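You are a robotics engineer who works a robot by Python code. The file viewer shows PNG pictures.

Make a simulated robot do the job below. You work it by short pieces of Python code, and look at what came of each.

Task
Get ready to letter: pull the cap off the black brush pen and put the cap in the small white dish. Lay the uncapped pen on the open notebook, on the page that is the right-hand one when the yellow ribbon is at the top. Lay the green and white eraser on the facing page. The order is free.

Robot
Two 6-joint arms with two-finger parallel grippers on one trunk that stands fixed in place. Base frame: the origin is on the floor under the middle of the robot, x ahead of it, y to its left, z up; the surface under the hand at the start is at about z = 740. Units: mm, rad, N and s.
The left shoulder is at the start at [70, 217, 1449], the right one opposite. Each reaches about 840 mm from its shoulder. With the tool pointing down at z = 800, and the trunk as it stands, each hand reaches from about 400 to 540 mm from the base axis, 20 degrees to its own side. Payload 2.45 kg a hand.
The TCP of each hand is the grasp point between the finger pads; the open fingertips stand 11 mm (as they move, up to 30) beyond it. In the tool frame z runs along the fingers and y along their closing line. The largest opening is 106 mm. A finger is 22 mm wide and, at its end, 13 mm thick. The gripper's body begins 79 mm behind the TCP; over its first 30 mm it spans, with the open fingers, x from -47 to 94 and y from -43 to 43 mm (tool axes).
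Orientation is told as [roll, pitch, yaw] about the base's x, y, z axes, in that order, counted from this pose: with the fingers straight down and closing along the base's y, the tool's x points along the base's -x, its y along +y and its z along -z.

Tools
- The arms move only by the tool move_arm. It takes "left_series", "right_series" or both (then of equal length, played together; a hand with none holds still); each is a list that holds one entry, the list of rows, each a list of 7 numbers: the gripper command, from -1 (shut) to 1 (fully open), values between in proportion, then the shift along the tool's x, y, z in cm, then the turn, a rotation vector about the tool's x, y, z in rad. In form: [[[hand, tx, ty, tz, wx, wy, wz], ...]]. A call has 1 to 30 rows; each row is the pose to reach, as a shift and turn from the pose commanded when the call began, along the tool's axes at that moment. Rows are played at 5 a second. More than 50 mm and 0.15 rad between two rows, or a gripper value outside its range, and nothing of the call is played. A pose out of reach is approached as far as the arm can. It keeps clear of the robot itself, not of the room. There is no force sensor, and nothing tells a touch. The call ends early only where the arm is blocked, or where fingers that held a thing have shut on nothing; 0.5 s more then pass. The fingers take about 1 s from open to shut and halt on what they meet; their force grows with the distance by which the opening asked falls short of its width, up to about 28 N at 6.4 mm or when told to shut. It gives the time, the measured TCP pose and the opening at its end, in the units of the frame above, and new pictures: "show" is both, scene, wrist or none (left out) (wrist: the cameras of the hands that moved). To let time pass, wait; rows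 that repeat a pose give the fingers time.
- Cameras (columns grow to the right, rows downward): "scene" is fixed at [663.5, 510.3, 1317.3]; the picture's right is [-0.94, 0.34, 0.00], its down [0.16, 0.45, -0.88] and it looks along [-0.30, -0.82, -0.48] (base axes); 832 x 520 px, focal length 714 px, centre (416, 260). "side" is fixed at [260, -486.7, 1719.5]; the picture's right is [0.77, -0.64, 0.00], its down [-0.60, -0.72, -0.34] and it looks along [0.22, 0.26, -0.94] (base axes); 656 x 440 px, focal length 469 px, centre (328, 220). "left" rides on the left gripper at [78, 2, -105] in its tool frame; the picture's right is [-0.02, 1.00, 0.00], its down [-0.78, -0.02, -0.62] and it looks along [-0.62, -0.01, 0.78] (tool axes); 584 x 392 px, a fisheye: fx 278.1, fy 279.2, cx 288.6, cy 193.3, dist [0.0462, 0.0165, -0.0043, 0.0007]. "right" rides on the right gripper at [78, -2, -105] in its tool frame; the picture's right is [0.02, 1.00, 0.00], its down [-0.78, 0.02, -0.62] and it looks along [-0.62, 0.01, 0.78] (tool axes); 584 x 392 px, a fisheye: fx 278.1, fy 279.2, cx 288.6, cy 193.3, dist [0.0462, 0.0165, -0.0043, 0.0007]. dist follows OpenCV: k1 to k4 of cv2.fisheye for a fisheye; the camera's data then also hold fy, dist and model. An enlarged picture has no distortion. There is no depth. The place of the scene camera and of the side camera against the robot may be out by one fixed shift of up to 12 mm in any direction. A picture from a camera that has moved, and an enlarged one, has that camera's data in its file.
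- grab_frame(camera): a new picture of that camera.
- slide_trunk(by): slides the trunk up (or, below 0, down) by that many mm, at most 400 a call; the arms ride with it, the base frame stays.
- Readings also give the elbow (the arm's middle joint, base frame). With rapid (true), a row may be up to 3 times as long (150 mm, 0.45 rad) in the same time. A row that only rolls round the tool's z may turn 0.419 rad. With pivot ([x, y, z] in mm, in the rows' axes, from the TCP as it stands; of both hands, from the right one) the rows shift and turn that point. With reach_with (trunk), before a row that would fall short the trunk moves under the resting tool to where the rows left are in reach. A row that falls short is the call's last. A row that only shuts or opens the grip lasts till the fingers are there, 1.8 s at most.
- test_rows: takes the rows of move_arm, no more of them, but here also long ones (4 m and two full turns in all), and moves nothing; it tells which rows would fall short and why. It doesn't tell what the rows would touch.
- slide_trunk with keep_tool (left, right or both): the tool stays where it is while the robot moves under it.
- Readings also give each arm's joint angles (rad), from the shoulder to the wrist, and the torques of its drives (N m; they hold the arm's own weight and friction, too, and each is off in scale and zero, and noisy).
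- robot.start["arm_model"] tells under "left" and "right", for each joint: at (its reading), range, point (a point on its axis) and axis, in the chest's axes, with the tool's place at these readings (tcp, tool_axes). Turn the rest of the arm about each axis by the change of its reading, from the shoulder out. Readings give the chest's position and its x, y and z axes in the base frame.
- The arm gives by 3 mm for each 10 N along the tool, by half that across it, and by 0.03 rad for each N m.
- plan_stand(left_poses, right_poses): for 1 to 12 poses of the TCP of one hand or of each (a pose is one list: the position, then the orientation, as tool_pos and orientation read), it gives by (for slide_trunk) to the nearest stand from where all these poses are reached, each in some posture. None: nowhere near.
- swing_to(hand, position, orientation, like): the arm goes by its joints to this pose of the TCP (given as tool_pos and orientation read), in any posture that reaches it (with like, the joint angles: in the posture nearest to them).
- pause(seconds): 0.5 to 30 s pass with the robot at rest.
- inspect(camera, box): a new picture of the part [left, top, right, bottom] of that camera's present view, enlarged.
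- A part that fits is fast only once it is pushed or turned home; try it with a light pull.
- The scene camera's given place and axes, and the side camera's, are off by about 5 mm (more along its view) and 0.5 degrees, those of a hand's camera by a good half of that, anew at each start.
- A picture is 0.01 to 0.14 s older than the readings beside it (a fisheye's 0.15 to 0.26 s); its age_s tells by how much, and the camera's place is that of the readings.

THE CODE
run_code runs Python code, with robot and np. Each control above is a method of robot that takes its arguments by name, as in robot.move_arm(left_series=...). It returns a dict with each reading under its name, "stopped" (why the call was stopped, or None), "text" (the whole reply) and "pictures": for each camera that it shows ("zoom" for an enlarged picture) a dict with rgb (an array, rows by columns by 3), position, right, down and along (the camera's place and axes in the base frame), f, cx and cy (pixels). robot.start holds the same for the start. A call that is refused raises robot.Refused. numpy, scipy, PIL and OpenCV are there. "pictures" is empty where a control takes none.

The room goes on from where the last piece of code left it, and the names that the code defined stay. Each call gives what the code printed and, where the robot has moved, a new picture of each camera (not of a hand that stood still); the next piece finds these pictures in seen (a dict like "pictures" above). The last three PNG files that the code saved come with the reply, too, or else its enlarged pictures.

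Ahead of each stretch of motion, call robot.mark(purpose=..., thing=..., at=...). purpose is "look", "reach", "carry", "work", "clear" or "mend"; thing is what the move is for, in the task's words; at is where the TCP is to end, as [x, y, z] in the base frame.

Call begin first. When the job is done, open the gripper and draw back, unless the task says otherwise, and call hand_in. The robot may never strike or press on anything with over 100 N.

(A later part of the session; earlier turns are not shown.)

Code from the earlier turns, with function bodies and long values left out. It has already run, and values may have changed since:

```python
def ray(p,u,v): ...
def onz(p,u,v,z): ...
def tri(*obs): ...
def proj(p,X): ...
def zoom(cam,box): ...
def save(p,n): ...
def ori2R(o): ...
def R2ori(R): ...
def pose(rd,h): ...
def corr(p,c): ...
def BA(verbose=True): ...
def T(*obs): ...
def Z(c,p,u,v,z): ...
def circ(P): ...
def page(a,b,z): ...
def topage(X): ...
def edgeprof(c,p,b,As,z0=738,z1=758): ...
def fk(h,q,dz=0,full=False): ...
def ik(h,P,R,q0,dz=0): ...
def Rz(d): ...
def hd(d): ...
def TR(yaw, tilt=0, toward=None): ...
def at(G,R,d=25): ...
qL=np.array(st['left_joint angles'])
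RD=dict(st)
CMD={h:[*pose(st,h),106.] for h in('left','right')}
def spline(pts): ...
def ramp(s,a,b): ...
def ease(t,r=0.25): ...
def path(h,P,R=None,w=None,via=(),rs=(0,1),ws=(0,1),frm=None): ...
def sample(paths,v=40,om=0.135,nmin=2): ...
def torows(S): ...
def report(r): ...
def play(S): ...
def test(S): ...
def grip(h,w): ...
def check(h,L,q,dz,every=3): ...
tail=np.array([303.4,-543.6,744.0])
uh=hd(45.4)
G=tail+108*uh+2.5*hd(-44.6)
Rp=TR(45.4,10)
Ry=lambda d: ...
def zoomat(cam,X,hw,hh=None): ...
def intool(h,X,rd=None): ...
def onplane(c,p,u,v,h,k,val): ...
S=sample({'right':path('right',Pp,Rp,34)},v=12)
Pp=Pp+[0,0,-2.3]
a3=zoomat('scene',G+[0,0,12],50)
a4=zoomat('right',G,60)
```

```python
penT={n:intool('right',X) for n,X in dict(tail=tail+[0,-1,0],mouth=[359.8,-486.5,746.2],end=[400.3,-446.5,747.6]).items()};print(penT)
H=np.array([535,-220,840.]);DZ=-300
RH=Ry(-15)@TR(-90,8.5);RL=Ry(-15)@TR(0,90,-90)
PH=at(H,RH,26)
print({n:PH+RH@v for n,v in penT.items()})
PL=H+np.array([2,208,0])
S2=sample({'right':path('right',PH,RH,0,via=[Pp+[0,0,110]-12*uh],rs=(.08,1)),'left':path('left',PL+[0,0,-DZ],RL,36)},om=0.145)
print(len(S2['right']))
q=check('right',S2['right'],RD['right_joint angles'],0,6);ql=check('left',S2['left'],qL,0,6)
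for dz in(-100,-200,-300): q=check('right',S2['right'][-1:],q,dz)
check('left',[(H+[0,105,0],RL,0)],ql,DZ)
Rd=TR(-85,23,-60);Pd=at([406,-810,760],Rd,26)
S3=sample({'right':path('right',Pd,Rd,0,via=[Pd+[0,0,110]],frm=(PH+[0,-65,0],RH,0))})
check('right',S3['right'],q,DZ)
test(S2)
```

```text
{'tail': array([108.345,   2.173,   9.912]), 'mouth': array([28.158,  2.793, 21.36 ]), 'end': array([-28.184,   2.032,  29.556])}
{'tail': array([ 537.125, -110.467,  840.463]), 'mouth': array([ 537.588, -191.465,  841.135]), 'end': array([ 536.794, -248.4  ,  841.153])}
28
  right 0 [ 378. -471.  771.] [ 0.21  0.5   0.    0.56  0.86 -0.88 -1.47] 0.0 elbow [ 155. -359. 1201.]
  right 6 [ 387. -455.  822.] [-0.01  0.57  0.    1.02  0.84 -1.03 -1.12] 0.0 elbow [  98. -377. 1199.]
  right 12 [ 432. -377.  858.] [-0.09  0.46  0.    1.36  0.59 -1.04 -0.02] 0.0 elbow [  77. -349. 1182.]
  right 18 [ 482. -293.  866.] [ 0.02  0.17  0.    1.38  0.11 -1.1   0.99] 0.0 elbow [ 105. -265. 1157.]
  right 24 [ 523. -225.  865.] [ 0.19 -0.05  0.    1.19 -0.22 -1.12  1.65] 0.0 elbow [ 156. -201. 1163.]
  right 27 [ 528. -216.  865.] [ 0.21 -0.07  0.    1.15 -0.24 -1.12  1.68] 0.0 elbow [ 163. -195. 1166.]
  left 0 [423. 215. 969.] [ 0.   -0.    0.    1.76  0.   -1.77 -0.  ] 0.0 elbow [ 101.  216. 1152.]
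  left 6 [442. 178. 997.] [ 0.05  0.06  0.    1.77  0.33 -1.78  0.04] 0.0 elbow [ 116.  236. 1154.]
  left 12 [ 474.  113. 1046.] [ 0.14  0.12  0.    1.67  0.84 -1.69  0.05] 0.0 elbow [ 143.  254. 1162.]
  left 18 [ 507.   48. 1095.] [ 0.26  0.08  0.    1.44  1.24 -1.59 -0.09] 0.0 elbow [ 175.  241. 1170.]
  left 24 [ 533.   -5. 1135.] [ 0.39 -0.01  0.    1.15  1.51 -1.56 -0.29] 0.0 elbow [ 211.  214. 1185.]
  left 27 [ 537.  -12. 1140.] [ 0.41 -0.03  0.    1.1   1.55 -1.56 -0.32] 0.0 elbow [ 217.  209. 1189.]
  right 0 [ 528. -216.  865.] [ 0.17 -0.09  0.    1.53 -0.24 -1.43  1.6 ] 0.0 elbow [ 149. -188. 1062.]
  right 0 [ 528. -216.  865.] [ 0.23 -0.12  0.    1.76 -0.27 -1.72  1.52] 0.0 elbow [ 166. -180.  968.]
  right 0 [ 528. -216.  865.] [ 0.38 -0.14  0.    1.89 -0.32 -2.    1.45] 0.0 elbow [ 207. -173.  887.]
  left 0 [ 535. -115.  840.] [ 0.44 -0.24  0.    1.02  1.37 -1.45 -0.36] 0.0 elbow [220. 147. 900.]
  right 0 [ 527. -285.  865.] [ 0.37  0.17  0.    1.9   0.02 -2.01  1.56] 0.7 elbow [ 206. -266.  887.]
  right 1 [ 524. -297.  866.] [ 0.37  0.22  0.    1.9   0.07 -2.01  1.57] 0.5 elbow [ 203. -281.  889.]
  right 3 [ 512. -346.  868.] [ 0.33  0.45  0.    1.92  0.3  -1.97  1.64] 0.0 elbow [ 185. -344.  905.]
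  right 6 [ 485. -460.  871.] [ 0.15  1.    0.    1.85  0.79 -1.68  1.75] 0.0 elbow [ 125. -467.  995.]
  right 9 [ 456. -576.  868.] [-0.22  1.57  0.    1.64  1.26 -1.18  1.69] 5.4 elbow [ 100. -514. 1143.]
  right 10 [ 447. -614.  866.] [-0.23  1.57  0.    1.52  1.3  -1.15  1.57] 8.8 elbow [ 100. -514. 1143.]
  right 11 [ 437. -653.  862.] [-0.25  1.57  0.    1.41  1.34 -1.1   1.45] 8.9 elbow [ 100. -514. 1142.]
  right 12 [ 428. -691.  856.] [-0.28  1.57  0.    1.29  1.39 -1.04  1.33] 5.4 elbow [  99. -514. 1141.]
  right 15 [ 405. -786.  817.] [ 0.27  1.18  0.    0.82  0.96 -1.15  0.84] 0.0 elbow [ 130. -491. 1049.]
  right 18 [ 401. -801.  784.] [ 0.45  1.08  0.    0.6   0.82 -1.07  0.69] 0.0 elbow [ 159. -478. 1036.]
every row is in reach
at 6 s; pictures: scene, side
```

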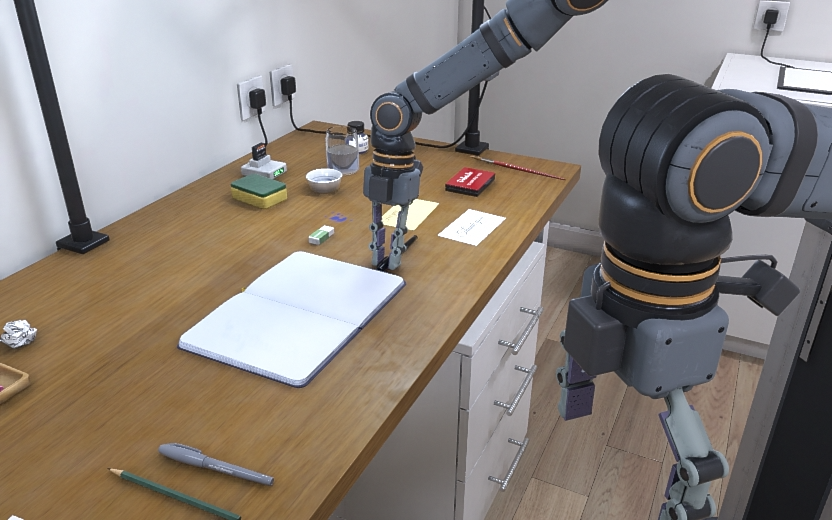

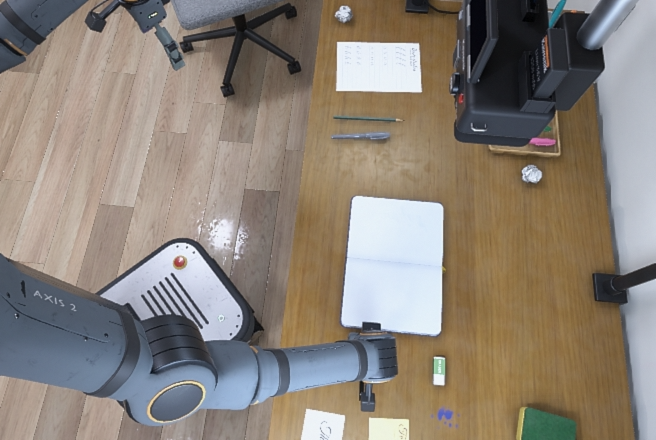

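```python
H=np.array([545,-220,825.]);DZ=-275;ROLL=17
RH=Ry(-ROLL)@TR(-90,8.5);RL=Ry(-ROLL)@TR(0,90,-90)
PH=at(H,RH,26)
PL=H+np.array([2,208,0])
S2=sample({'right':path('right',PH,RH,0,via=[Pp+[0,0,100]-12*uh],rs=(.08,1)),'left':path('left',PL+[0,0,-DZ],RL,36)},om=0.145)
q=check('right',S2['right'],RD['right_joint angles'],0,16);ql=check('left',S2['left'],qL,0,16)
for dz in(-100,-200,DZ): q=check('right',S2['right'][-1:],q,dz)
qH=q
check('left',[(H+[0,105,0],RL,0)],ql,DZ)
print('dish')
Rd=TR(-85,25,-60);Pd=at([406,-810,760],Rd,26)
S3=sample({'right':path('right',Pd,Rd,0,via=[[540,-560,835],Pd+[0,0,65]],rs=(.2,.95),frm=(PH+[0,-65,0],RH,0))})
q=check('right',S3['right'],q,DZ,2)
print('eraser')
Re=TR(-135);Pe=at([459,-600,745],Re,26)
S4=sample({'right':path('right',Pe,Re,0,via=[Pd+[0,10,55],Pe+[0,0,70]],frm=(Pd,Rd,0))})
q=check('right',S4['right'],q,DZ,2)
print('lpage')
Pl=at(page(-75,100,757),Re,26)
S5=sample({'right':path('right',Pl,Re,0,via=[Pe+[0,0,60],Pl+[0,0,50]],frm=(Pe,Re,0))})
q=check('right',S5['right'],q,DZ,2)
# gap between the left fingertips and the right arm during the carry and the slide
def segd(P,A,B):
    t=np.clip((P-A)@(B-A)/((B-A)@(B-A)),0,1);return np.linalg.norm(P-A-t*(B-A))
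W=PH-217*RH[:,2];camb=PH+RH@[88,0,-118];print('wrist',W,'cam',camb)
print([ (round(segd(PL+[0,-30,z],W,PH)),round(np.linalg.norm(PL+[0,-30,z]-camb))) for z in range(0,300,40)])
```

```text
right 0 [ 378. -471.  771.] [ 0.21  0.5   0.    0.56  0.86 -0.88 -1.47] 0.0 elbow [ 155. -359. 1201.]
  right 16 [ 472. -319.  853.] [-0.01  0.26  0.    1.34  0.28 -1.01  0.64] 0.0 elbow [  98. -292. 1161.]
  right 27 [ 537. -216.  850.] [ 0.25 -0.07  0.    1.06 -0.25 -1.02  1.7 ] 0.0 elbow [ 172. -196. 1169.]
  left 0 [423. 215. 969.] [ 0.   -0.    0.    1.76  0.   -1.77 -0.  ] 0.0 elbow [ 101.  216. 1152.]
  left 16 [ 503.   69. 1053.] [ 0.23  0.1   0.    1.43  1.1  -1.58 -0.12] 0.0 elbow [ 167.  246. 1168.]
  left 27 [ 547.  -12. 1100.] [ 0.5  -0.02  0.    0.84  1.55 -1.56 -0.53] 0.0 elbow [ 240.  210. 1203.]
  right 0 [ 537. -216.  850.] [ 0.17 -0.09  0.    1.46 -0.24 -1.35  1.62] 0.0 elbow [ 151. -190. 1063.]
  right 0 [ 537. -216.  850.] [ 0.22 -0.11  0.    1.72 -0.26 -1.64  1.54] 0.0 elbow [ 163. -182.  967.]
  right 0 [ 537. -216.  850.] [ 0.31 -0.13  0.    1.84 -0.29 -1.85  1.49] 0.0 elbow [ 189. -176.  903.]
  left 0 [ 545. -115.  825.] [ 0.55 -0.21  0.    0.73  1.43 -1.42 -0.58] 0.0 elbow [247. 156. 941.]
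dish
  right 0 [ 538. -285.  849.] [ 0.31  0.15  0.    1.84  0.01 -1.85  1.57] 0.0 elbow [ 189. -262.  903.]
  right 2 [ 538. -316.  848.] [ 0.3   0.28  0.    1.82  0.13 -1.83  1.6 ] 0.0 elbow [ 185. -298.  910.]
  right 4 [ 536. -377.  845.] [ 0.28  0.51  0.    1.76  0.37 -1.74  1.64] 0.0 elbow [ 172. -361.  933.]
  right 6 [ 531. -454.  842.] [ 0.25  0.74  0.    1.65  0.57 -1.6   1.61] 0.0 elbow [ 155. -416.  969.]
  right 8 [ 520. -530.  840.] [ 0.24  0.89  0.    1.51  0.68 -1.49  1.5 ] 0.0 elbow [ 144. -447.  999.]
  right 10 [ 502. -605.  840.] [ 0.23  1.    0.    1.35  0.76 -1.38  1.37] 0.0 elbow [ 136. -467. 1025.]
  right 12 [ 473. -676.  842.] [ 0.19  1.11  0.    1.2   0.85 -1.27  1.22] 0.0 elbow [ 125. -483. 1050.]
  right 14 [ 434. -742.  839.] [ 0.15  1.19  0.    1.04  0.94 -1.15  1.06] 0.0 elbow [ 117. -492. 1069.]
  right 16 [ 406. -790.  815.] [ 0.27  1.13  0.    0.78  0.9  -1.06  0.83] 0.0 elbow [ 134. -485. 1060.]
  right 18 [ 401. -800.  787.] [ 0.4   1.06  0.    0.6   0.83 -0.99  0.71] 0.0 elbow [ 155. -475. 1051.]
  right 19 [ 401. -800.  784.] [ 0.41  1.05  0.    0.58  0.82 -0.98  0.7 ] 0.0 elbow [ 158. -474. 1050.]
eraser
  right 0 [ 401. -799.  791.] [ 0.4   1.06  0.    0.61  0.83 -1.02  0.74] 0.0 elbow [ 155. -476. 1052.]
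  right 2 [ 410. -761.  829.] [ 0.29  1.13  0.    0.86  0.87 -1.24  1.1 ] 0.0 elbow [ 136. -486. 1062.]
  right 4 [ 430. -693.  840.] [ 0.29  1.1   0.    1.05  0.87 -1.45  1.47] 0.0 elbow [ 138. -482. 1055.]
  right 6 [ 451. -626.  825.] [ 0.35  0.99  0.    1.12  0.82 -1.6   1.78] 0.0 elbow [ 154. -465. 1031.]
  right 8 [ 459. -600.  778.] [ 0.41  0.88  0.    1.    0.77 -1.58  1.9 ] 0.0 elbow [ 174. -445. 1011.]
  right 9 [ 459. -600.  771.] [ 0.42  0.86  0.    0.96  0.77 -1.57  1.91] 0.0 elbow [ 177. -442. 1010.]
lpage
  right 0 [ 459. -600.  777.] [ 0.42  0.87  0.    0.98  0.77 -1.58  1.92] 0.0 elbow [ 176. -444. 1012.]
  right 2 [ 474. -570.  814.] [ 0.42  0.87  0.    1.13  0.78 -1.69  2.02] 0.0 elbow [ 176. -444. 1013.]
  right 4 [ 508. -501.  830.] [ 0.49  0.73  0.    1.26  0.66 -1.81  2.14] 0.0 elbow [ 200. -415.  993.]
  right 6 [ 542. -431.  831.] [ 0.57  0.54  0.    1.28  0.47 -1.88  2.2 ] 0.0 elbow [ 233. -369.  975.]
  right 8 [ 576. -362.  821.] [ 0.65  0.34  0.    1.21  0.28 -1.88  2.23] 0.0 elbow [ 263. -315.  968.]
  right 10 [ 593. -327.  789.] [ 0.67  0.24  0.    1.1   0.19 -1.78  2.25] 0.0 elbow [ 275. -286.  967.]
  right 11 [ 594. -326.  783.] [ 0.67  0.23  0.    1.08  0.19 -1.76  2.25] 0.0 elbow [ 274. -285.  966.]
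wrist [ 474.734 -184.082 1054.83 ] cam [ 507.164 -111.682  948.756]
[(176, 148), (171, 116), (167, 91), (163, 80), (161, 88), (160, 111), (160, 141), (167, 176)]
at 6 s; pictures: none, as the robot has not moved
```

```python
robot.mark(purpose='carry',thing='black brush pen, to the left hand',at=[float(x) for x in PH])
r=play(S2)
a4=zoomat('right',H+[0,15,0],75)
```

```text
t: 8.5
left_tool_pos: [461.1, 147.1, 1008.7]
left_orientation: [-0.47, -0.085, -0.056]
left_gripper_width: 84.7
left_joint angles: [0.093, 0.106, 0.0, 1.71, 0.59, -1.716, 0.031]
left_joint torques: [10.46, 1.24, -1.56, 6.98, 0.7, 0.29, 0.08]
left_elbow: [127.5, 249.4, 1157.8]
right_tool_pos: [411.9, -415.2, 841.5]
right_orientation: [0.046, -0.228, 0.322]
right_gripper_width: 0.0
right_joint angles: [-0.068, 0.539, 0.0, 1.223, 0.754, -1.035, -0.59]
right_joint torques: [6.51, 8.53, 0.86, 5.86, 0.24, 0.38, 0.03]
right_elbow: [82.3, -370.5, 1193.3]
left joints allow a turn about the tool's z of: [2.967, -2.967]
right joints allow a turn about the tool's z of: [3.491, -2.269]
trunk travel left (down, up): [-921.0, 19.0]
chest position: [2.9, -1.1, 1448.3]
chest axes: [[1.0, 0.0, -0.0021], [0.0, 1.0, 0.0007], [0.0021, -0.0007, 1.0]]
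stopped in row 10 (right hand): the held thing left the tool; the commanded pose is now the measured one
t 8.5 stopped stopped in row 10 (right hand): the held thing left the tool; the commanded pose is now the measured one chest [2.9, -1.1, 1448.3]
left [ 461.1  147.1 1008.7] [-0.47, -0.085, -0.056] w 84.7 err [-85.9 159.1 -91.3] [1.087 0.159 0.159] 
   q [0.093, 0.106, 0.0, 1.71, 0.59, -1.716, 0.031] tau [10.46, 1.24, -1.56, 6.98, 0.7, 0.29, 0.08]
right [ 411.9 -415.2  841.5] [0.046, -0.228, 0.322] w 0.0 err [-125.582 -199.043   -8.091] [-0.292  0.095  1.877] 
   q [-0.068, 0.539, 0.0, 1.223, 0.754, -1.035, -0.59] tau [6.51, 8.53, 0.86, 5.86, 0.24, 0.38, 0.03]
at 9 s; pictures: scene, right, left, side, 060_zoom.png
```

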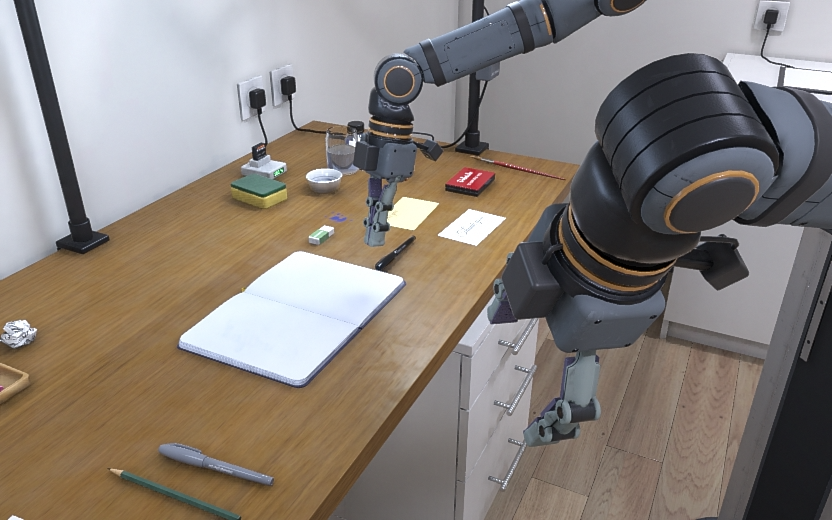

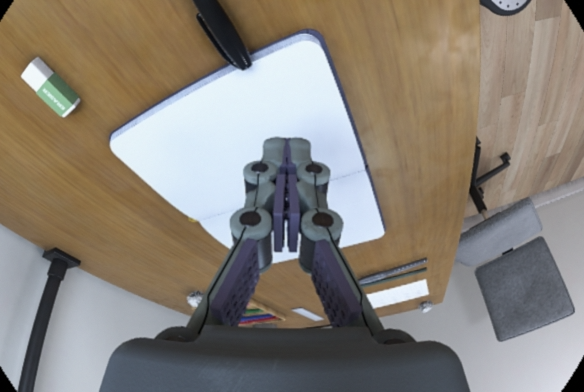

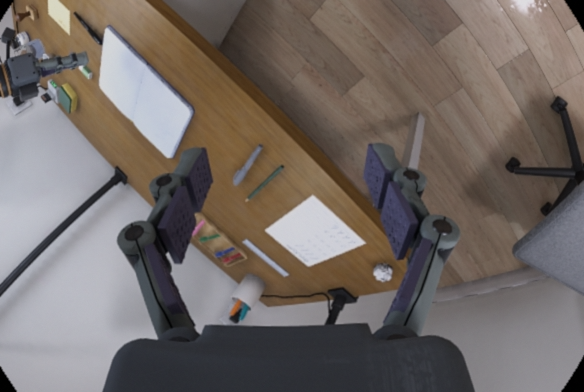

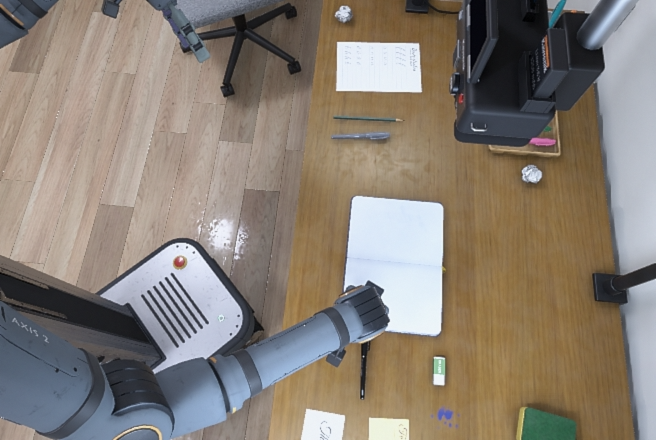

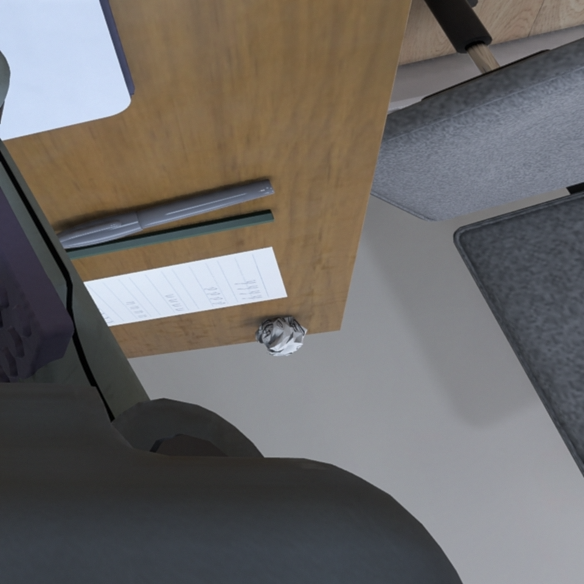

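```python
def resync(w=None):
    for h in('left','right'):
        CMD[h][0],CMD[h][1]=pose(RD,h)
resync();CMD['left'][2]=84.7;CMD['right'][2]=0
b1=zoom('scene',[362,230,432,276]);b2=zoom('side',[325,335,405,405]);b3=zoom('right',[180,0,270,85])
```

```text
at 9 s; pictures: 062_zoom.png, 063_zoom.png, 064_zoom.png
```

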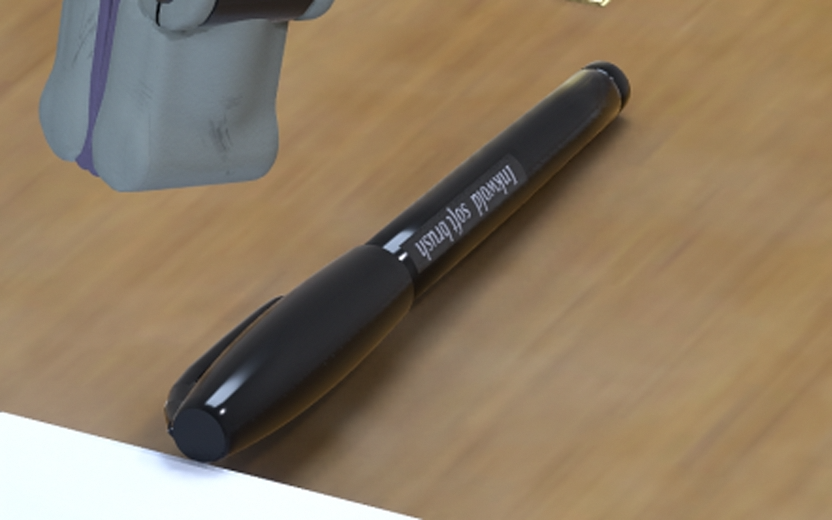

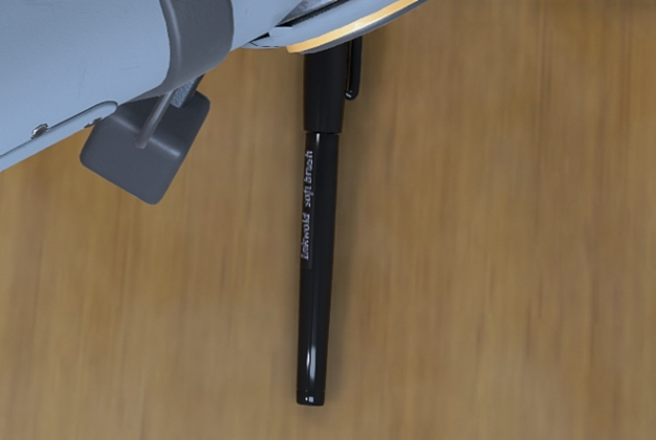

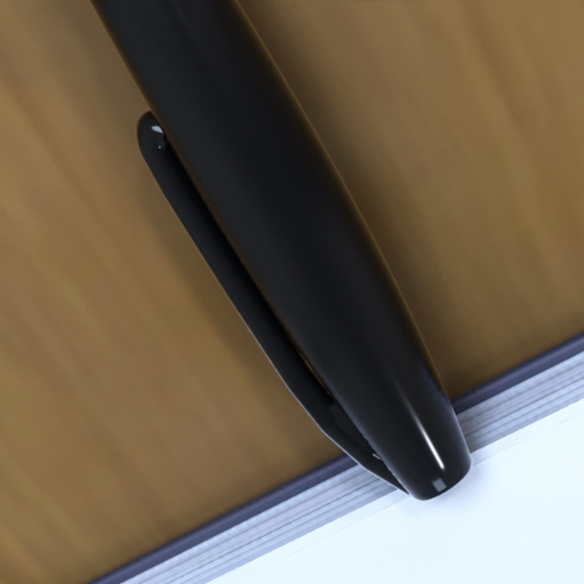

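```python
t_,e=T(('scene',b1,607,87),('side',b2,310.5,404));print('tail',t_,e)
m_,e=T(('scene',b1,385,278),('side',b2,322.5,131));print('mouth',m_,e)
c_,e=T(('scene',b1,199,435),('right',b3,440,477));print('end',c_,e)
k_,e=T(('side',b2,351,93),('right',b3,153,130),('scene',b1,278,305));print('clip',k_,e)
u_=(m_-t_)/np.linalg.norm(m_-t_);print(u_,np.degrees(np.arctan2(u_[1],u_[0])),np.linalg.norm(m_-t_),(c_-t_)/np.linalg.norm(c_-t_),np.linalg.norm(c_-t_))
d=k_-t_;d-=u_*(d@u_);print(d,np.degrees(np.arcsin(d[2]/np.linalg.norm(d))))
# barrel width along its length, from the side camera
g=b2['rgb'].astype(float)[:,:,0]
for v in range(140,405,20):
    row=g[v,270:370];ix=np.where(row<62)[0];a,b=270+ix[0]-.5,270+ix[-1]+.5
    A=Z('side',b2,a,v,746);B=Z('side',b2,b,v,746);print(round(((A+B)/2-t_)@u_),round(np.linalg.norm(A-B),1),end='; ')
```

```text
tail [ 307.693 -543.336  742.529] [0.036 0.036]
mouth [ 362.89  -484.298  749.17 ] [0.562 0.562]
end [ 403.014 -442.933  752.581] [0.277 0.277]
clip [ 378.657 -481.296  748.66 ] [0.579 0.645 0.885]
[0.681 0.728 0.082] 46.92587422731356 81.09382879092333 [0.687 0.723 0.072] 138.8088834385649
[ 7.003 -6.371 -1.565] -9.386197079431511
79 10.8; 72 10.8; 66 10.7; 60 10.4; 54 8.2; 48 10.4; 42 10.3; 36 10.0; 31 10.0; 25 9.6; 19 9.3; 13 9.0; 7 9.0; 1 8.3;
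at 9 s; pictures: none, as the robot has not moved
```

```python
tail=t_.copy();uh=(c_-t_)/np.linalg.norm(c_-t_)
G=tail+66.5*uh;print(G)
Rp=TR(46.5,3)
Pp=at(G,Rp,21.7);print(Pp,Pp+Rp@[11,0,29.6])
robot.mark(purpose='mend',thing='black brush pen',at=[float(x) for x in Pp])
S=sample({'right':path('right',Pp,Rp,32,via=[Pp+[0,0,70],Pp+[0,0,25]],rs=(0,.75),ws=(0,.4))},v=22)
r=play(S)
a3=zoomat('scene',G+[0,0,12],50);a4=zoomat('right',G,60)
```

```text
[ 353.359 -495.235  747.345]
[ 352.578 -496.059  769.015] [ 346.082 -502.904  738.88 ]
t 11.1 stopped None chest [2.6, -1.0, 1448.3]
left [ 460.6  147.2 1008.6] [-0.47, -0.085, -0.056] w 84.7 err [-0.5  0.1 -0.1] [0. 0. 0.] 
   q [0.091, 0.106, 0.0, 1.712, 0.59, -1.716, 0.031] tau [10.99, 1.23, -1.55, 6.87, 0.67, 0.24, 0.06]
right [ 352.4 -496.6  771.3] [-0.001, -0.054, 0.811] w 32.0 err [-0.178 -0.541  2.285] [ 0.001 -0.002 -0.001] 
   q [0.159, 0.525, 0.0, 0.632, 0.73, -0.918, -1.379] tau [6.88, 8.88, 0.77, 3.15, -0.05, 0.02, -0.02]
at 11 s; pictures: scene, right, side, 067_zoom.png, 069_zoom.png
```

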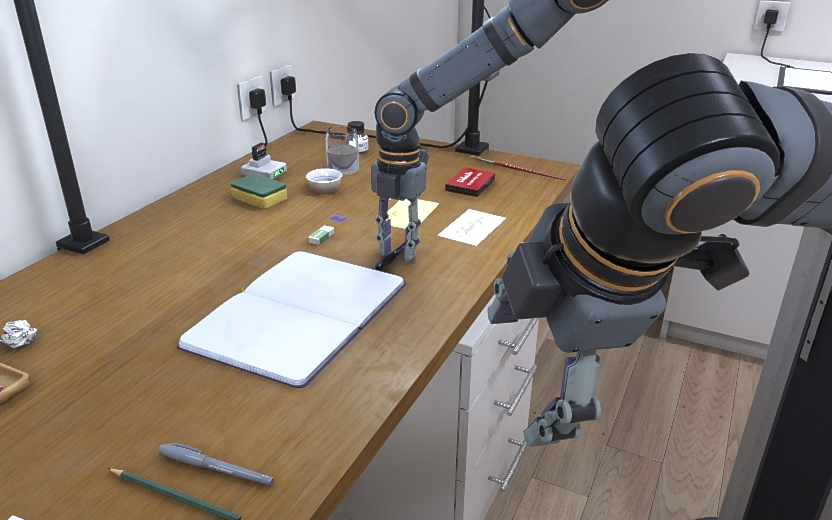

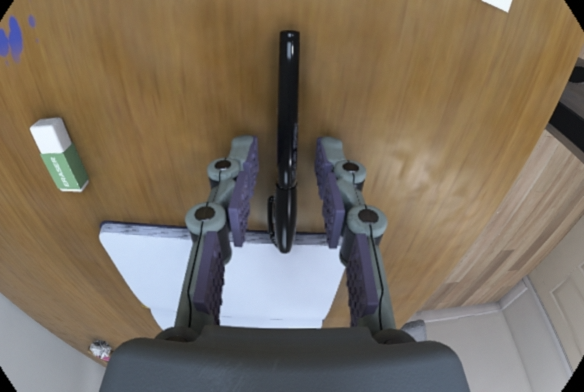

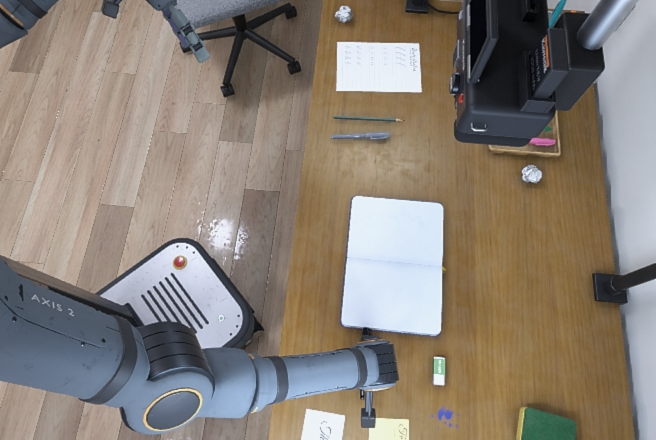

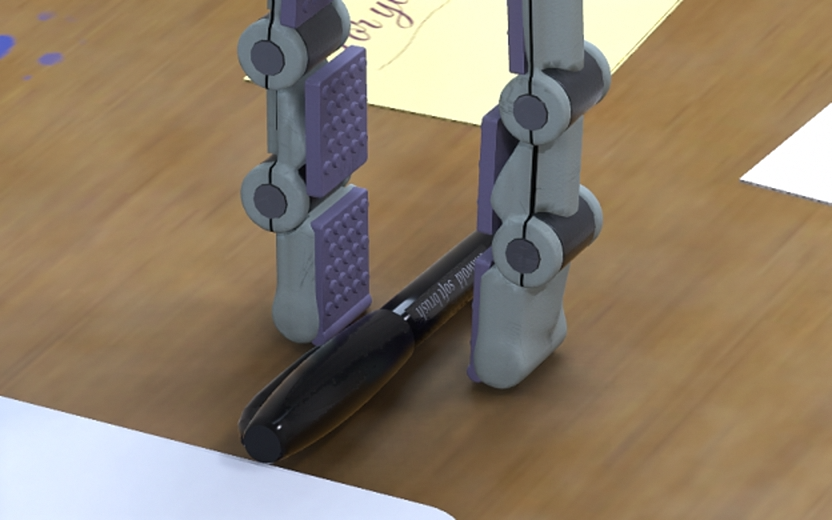

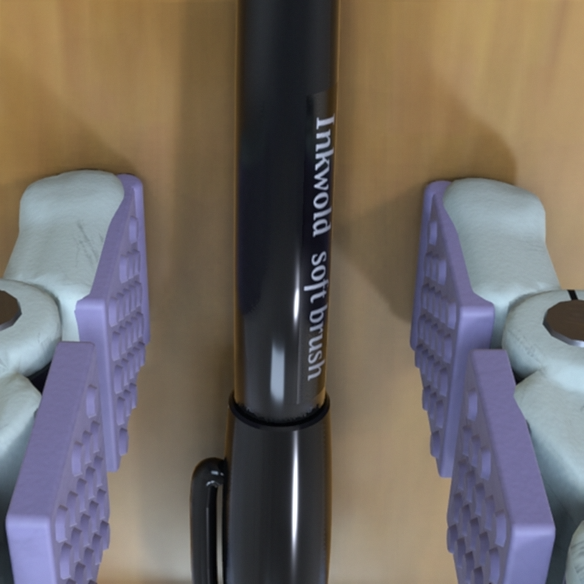

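```python
for n,a,b in [('tip -x,-y',(320,347),(151,340)),('tip +x,-y',(370,305),(142,178))]:
    X,e=T(('scene',a3,*a),('right',a4,*b));print(n,X,e,intool('right',X))
print(intool('right',G))
```

```text
tip -x,-y [ 373.911 -498.692  740.162] [0.1 0.1] [-11.6   -17.004  31.827]
tip +x,-y [ 358.172 -514.915  739.198] [0.163 0.163] [ 11.022 -16.768  31.57 ]
[-0.355  0.269 24.009]
at 11 s; pictures: none, as the robot has not moved
```

```python
r=play({'right':[(Pp,Rp,w) for w in (20,12,6,0)]})
a3=zoomat('scene',G+[0,0,12],50);a4=zoomat('right',G,60)
```

```text
t 13.9 stopped None chest [2.7, -1.4, 1448.3]
left [ 460.9  146.9 1008.7] [-0.47, -0.085, -0.056] w 84.7 err [-0.2 -0.2  0. ] [0. 0. 0.] 
   q [0.093, 0.106, 0.0, 1.71, 0.59, -1.716, 0.031] tau [10.73, 0.63, -1.56, 7.06, 0.66, 0.21, 0.08]
right [ 353.4 -496.   770.9] [0.004, -0.054, 0.812] w 10.8 err [0.822 0.059 1.885] [0.004 0.002 0.001] 
   q [0.166, 0.522, 0.0, 0.623, 0.726, -0.922, -1.379] tau [7.38, 8.72, 0.77, 4.06, 0.19, 0.03, 0.0]
at 14 s; pictures: scene, right, side, 073_zoom.png, 075_zoom.png
```

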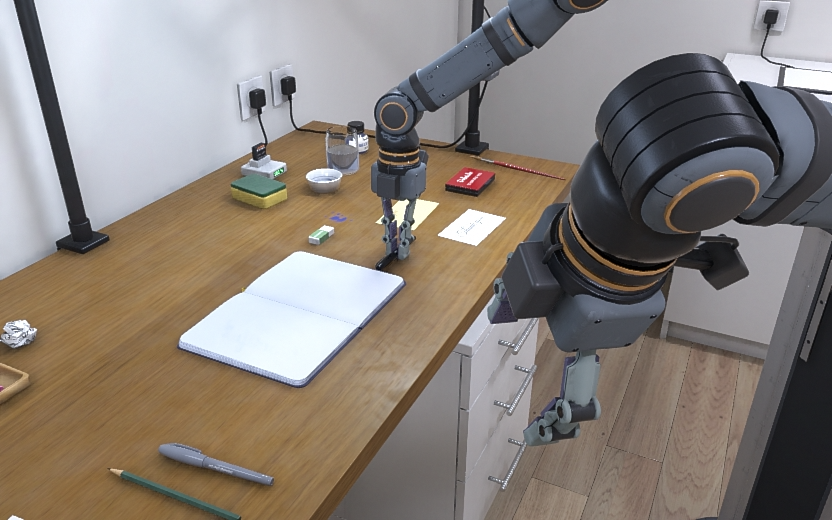

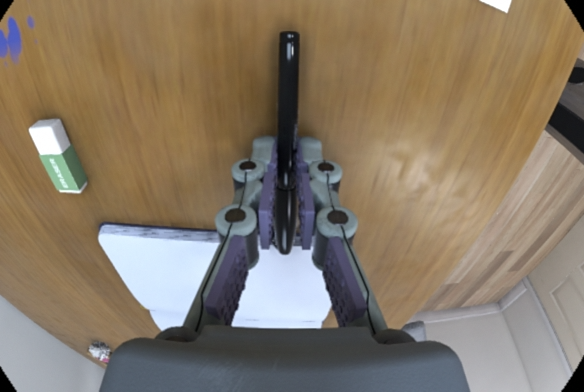

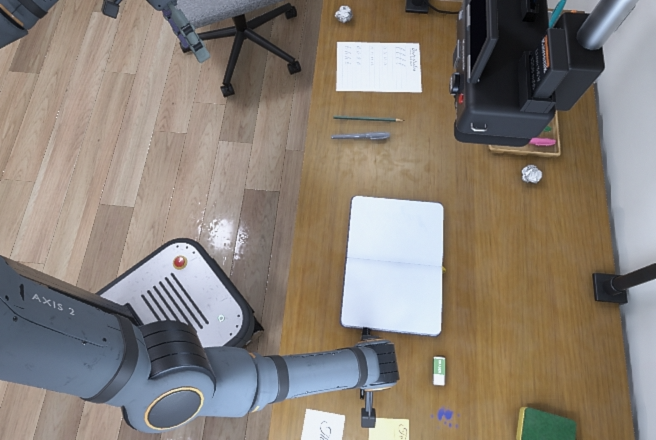

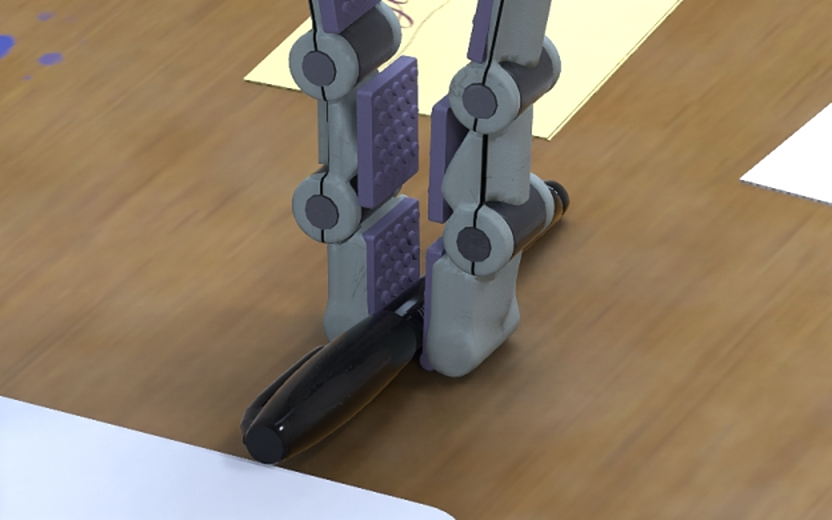

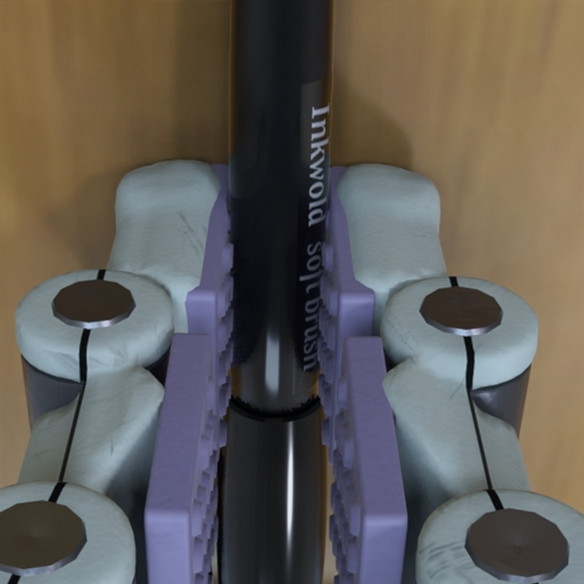

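```python
held0=seen['right'];held0z=zoom('right',[230,20,350,270])
penT={n:Rp.T@(X-Pp) for n,X in dict(tail=t_,mouth=t_+81*uh,end=c_).items()};print(penT)
H=np.array([545,-185,825.])
RH=Ry(-ROLL)@TR(-90,-1.1);PH=at(H,RH,21.7)
print({n:PH+RH@v for n,v in penT.items()})
robot.mark(purpose='carry',thing='black brush pen, to the left hand',at=[float(x) for x in PH])
r=play(sample({'right':path('right',Pp+[0,0,20])},v=10))
held1z=zoom('right',[230,20,350,270]);a3=zoomat('scene',G+[0,0,22],50)
```

```text
{'tail': array([66.487,  0.014, 23.038]), 'mouth': array([-14.497,  -0.003,  21.408]), 'end': array([-72.294,  -0.016,  20.245])}
{'tail': array([ 545.032, -118.5  ,  824.946]), 'mouth': array([ 544.993, -199.5  ,  825.012]), 'end': array([ 544.966, -257.309,  825.059])}
t 14.9 stopped None chest [2.8, -1.5, 1448.3]
left [ 460.9  147.  1008.6] [-0.47, -0.085, -0.056] w 84.7 err [-0.2 -0.1 -0.1] [0. 0. 0.] 
   q [0.093, 0.108, 0.0, 1.71, 0.59, -1.716, 0.031] tau [10.88, 0.42, -1.57, 6.86, 0.6, 0.25, 0.07]
right [ 353.4 -496.7  790.6] [0.004, -0.052, 0.809] w 10.8 err [ 0.822 -0.641  1.585] [ 0.002  0.003 -0.002] 
   q [0.075, 0.56, 0.0, 0.805, 0.737, -0.997, -1.293] tau [6.56, 11.17, 0.87, 4.63, 0.05, 0.01, 0.02]
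at 15 s; pictures: scene, right, side, 077_zoom.png, 079_zoom.png, 081_zoom.png
```

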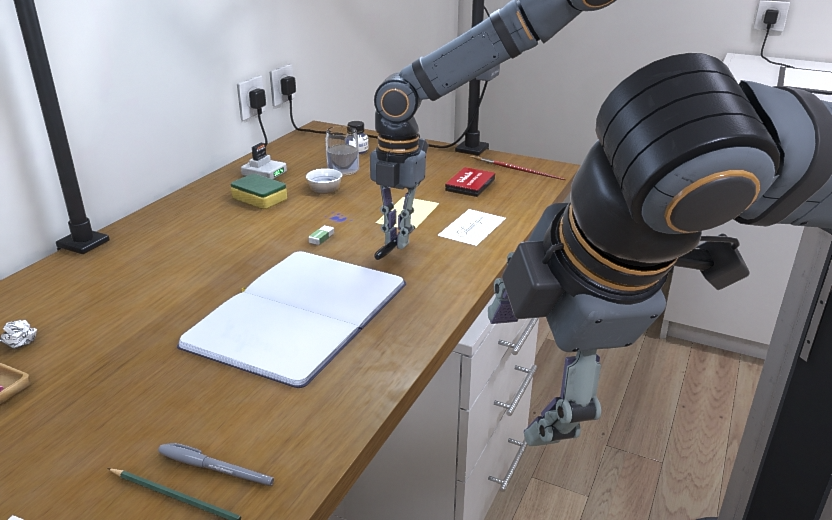

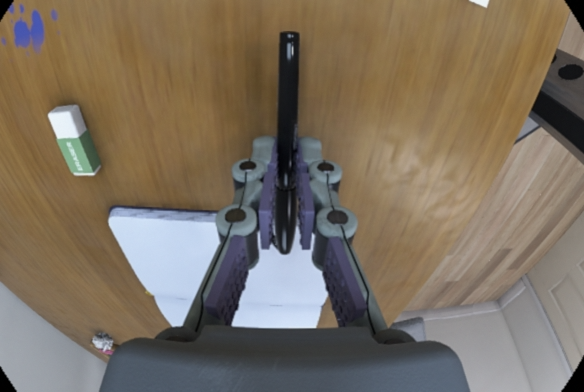

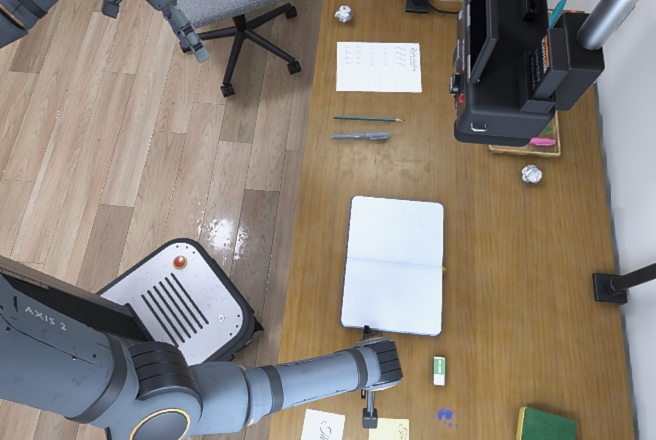

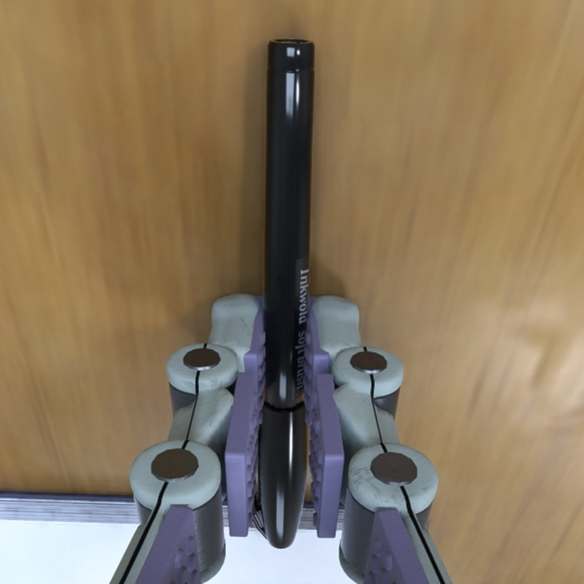

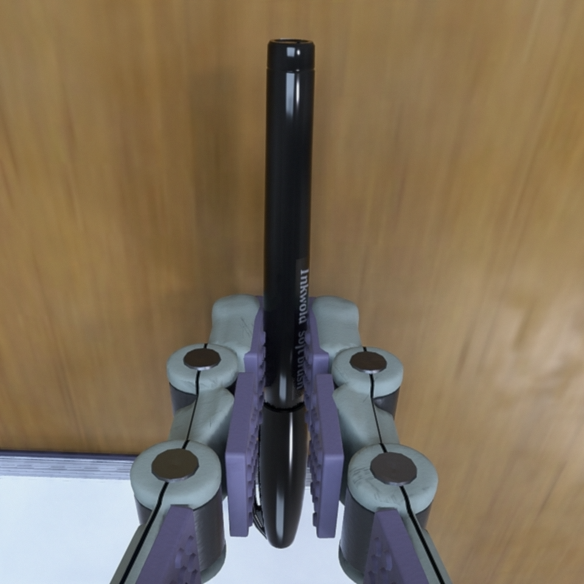

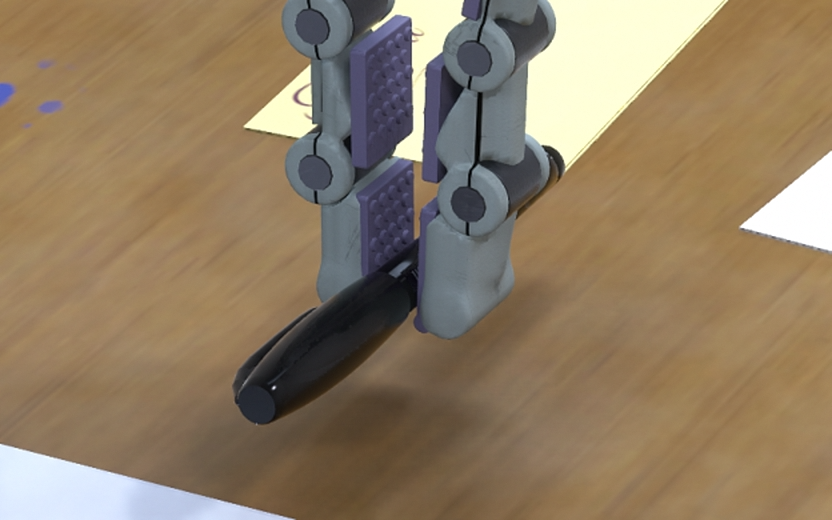

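```python
RL1=Ry(38)@TR(0,90,-90);RL2=Ry(-27)@TR(0,90,-90)
PL=np.array([545,0,825.])
S2=sample({'right':path('right',PH,RH,0,via=[Pp+[0,0,90]],rs=(.03,1)),'left':path('left',PL+[0,0,-DZ],RL1,36)},om=0.135)
print(len(S2['right']))
q=check('right',S2['right'],RD['right_joint angles'],0,16);ql=check('left',S2['left'],RD['left_joint angles'],0,8)
q=check('right',S2['right'][-1:],q,DZ);check('left',[(H+[0,58,0],RL1,0),(H+[0,58,0],RL2,0)],ql,DZ)
tx=robot.test_rows(**torows(S2))['text'];print(tx)
if 'every row' in tx: r=play(S2)
```

```text
29
  right 0 [ 353. -496.  790.] [ 0.08  0.56  0.    0.79  0.74 -0.99 -1.3 ] 0.0 elbow [ 120. -373. 1200.]
  right 16 [ 463. -312.  847.] [ 0.05  0.28  0.    1.26  0.43 -1.12  0.52] 0.0 elbow [ 114. -300. 1166.]
  right 28 [ 539. -185.  846.] [ 0.25 -0.05  0.    1.05 -0.04 -1.    1.59] 0.0 elbow [ 173. -200. 1169.]
  left 0 [ 461.  147. 1009.] [ 0.1   0.1   0.    1.7   0.59 -1.72  0.03] 0.0 elbow [ 130.  247. 1158.]
  left 8 [ 482.  111. 1031.] [ 0.23  0.11  0.    1.5   0.86 -1.74  0.19] 0.0 elbow [ 168.  251. 1168.]
  left 16 [ 513.   57. 1065.] [ 0.38  0.08  0.    1.18  1.22 -1.68  0.35] 0.0 elbow [ 208.  242. 1185.]
  left 24 [ 541.    7. 1095.] [ 0.48  0.01  0.    0.9   1.52 -1.59  0.43] 0.0 elbow [ 234.  221. 1199.]
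  left 28 [ 545.    0. 1100.] [ 0.49 -0.    0.    0.85  1.57 -1.57  0.44] 0.0 elbow [ 237.  217. 1201.]
  right 0 [ 539. -185.  846.] [ 0.31 -0.11  0.    1.84 -0.09 -1.85  1.55] 0.0 elbow [ 189. -183.  902.]
  left 0 [ 545. -127.  825.] [ 0.56 -0.23  0.    0.7   1.42 -1.4   0.37] 0.0 elbow [250. 150. 945.]
  left 1 [ 545. -127.  825.] [ 0.56 -0.23  0.    0.7   1.42 -1.4  -0.76] 0.0 elbow [250. 150. 945.]
every row is in reach
t 21.9 stopped None chest [4.6, -0.7, 1447.4]
left [ 545.7    1.5 1100.7] [-1.573, 0.662, -0.002] w 36.1 err [0.7 1.5 0.7] [-0.002 -0.001 -0.001] 
   q [0.471, 0.002, 0.0, 0.894, 1.576, -1.573, 0.454] tau [14.8, -0.78, -1.49, 6.91, 1.42, -0.19, 0.13]
right [ 539.6 -186.5  844.6] [0.299, 0.02, -1.562] w 10.8 err [ 0.943 -1.083 -1.148] [ 0.002 -0.002  0.003] 
   q [0.244, -0.054, 0.0, 1.059, -0.037, -1.004, 1.585] tau [11.7, -0.96, 0.76, 7.42, 0.01, 0.52, 0.01]
at 22 s; pictures: scene, right, left, side
```

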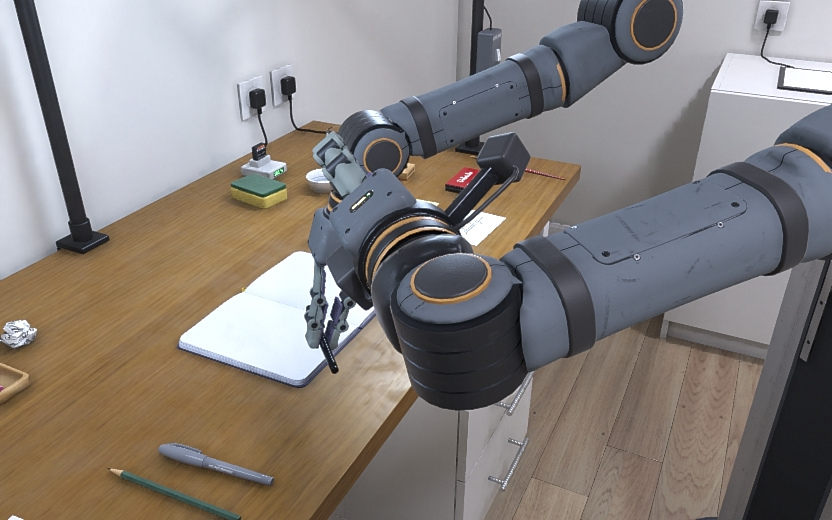

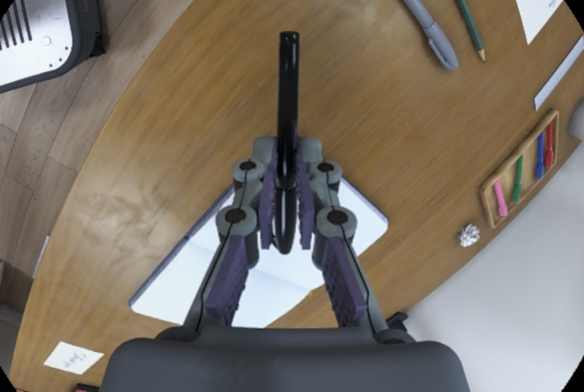

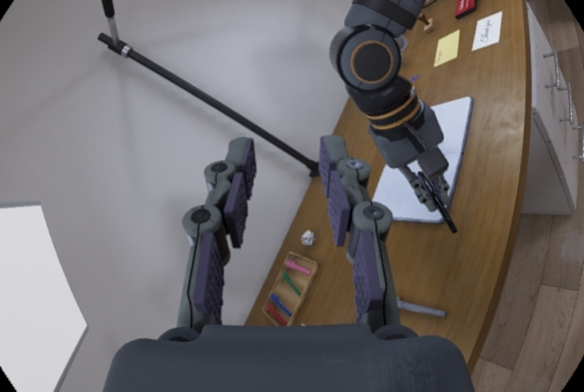

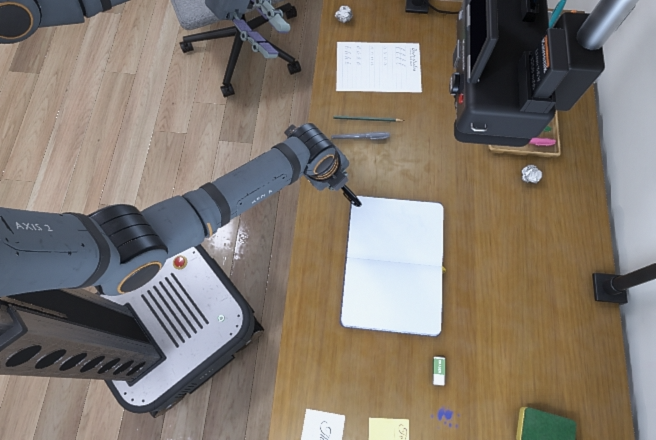

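```python
robot.mark(purpose='reach',thing='barrel of the black brush pen',at=[545,-127,825])
r=robot.slide_trunk(by=DZ,keep_tool='right');print(r['text'])
CMD['left'][0]=CMD['left'][0]+[0,0,DZ]
report(r)
tl=np.array([545,-118.5,825])
c1=zoom('left',[200,20,380,200]);c2=zoom('right',[230,0,350,150]);c3=zoomat('scene',tl+[0,30,0],70)
```

```text
t: 26.5
left_tool_pos: [544.4, 0.6, 827.2]
left_orientation: [-1.575, 0.662, -0.003]
left_gripper_width: 36.1
left_joint angles: [0.475, 0.002, 0.0, 0.892, 1.576, -1.573, 0.452]
left_joint torques: [15.71, -1.59, -1.52, 6.5, 1.32, -0.15, 0.04]
left_elbow: [235.2, 217.8, 924.7]
right_tool_pos: [541.1, -186.6, 846.2]
right_orientation: [0.299, 0.02, -1.562]
right_gripper_width: 10.8
right_joint angles: [0.311, -0.108, 0.0, 1.848, -0.089, -1.857, 1.545]
right_joint torques: [12.77, -1.16, 0.85, 6.85, 0.0, 0.5, 0.0]
right_elbow: [189.1, -184.7, 902.4]
trunk travel left (down, up): [-646.0, 294.0]
chest position: [4.1, -0.3, 1174.3]
chest axes: [[1.0, 0.0, -0.0032], [0.0, 1.0, 0.0], [0.0032, 0.0, 1.0]]
t 26.5 stopped None chest [4.1, -0.3, 1174.3]
left [544.4   0.6 827.2] [-1.575, 0.662, -0.003] w 36.1 err [-0.6  0.6  2.2] [-0.003 -0.001 -0.   ] 
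   q [0.475, 0.002, 0.0, 0.892, 1.576, -1.573, 0.452] tau [15.71, -1.59, -1.52, 6.5, 1.32, -0.15, 0.04]
right [ 541.1 -186.6  846.2] [0.299, 0.02, -1.562] w 10.8 err [ 2.443 -1.183  0.452] [ 0.002 -0.002  0.003] 
   q [0.311, -0.108, 0.0, 1.848, -0.089, -1.857, 1.545] tau [12.77, -1.16, 0.85, 6.85, 0.0, 0.5, 0.0]
at 27 s; pictures: scene, left, side, 087_zoom.png, 088_zoom.png, 090_zoom.png
```

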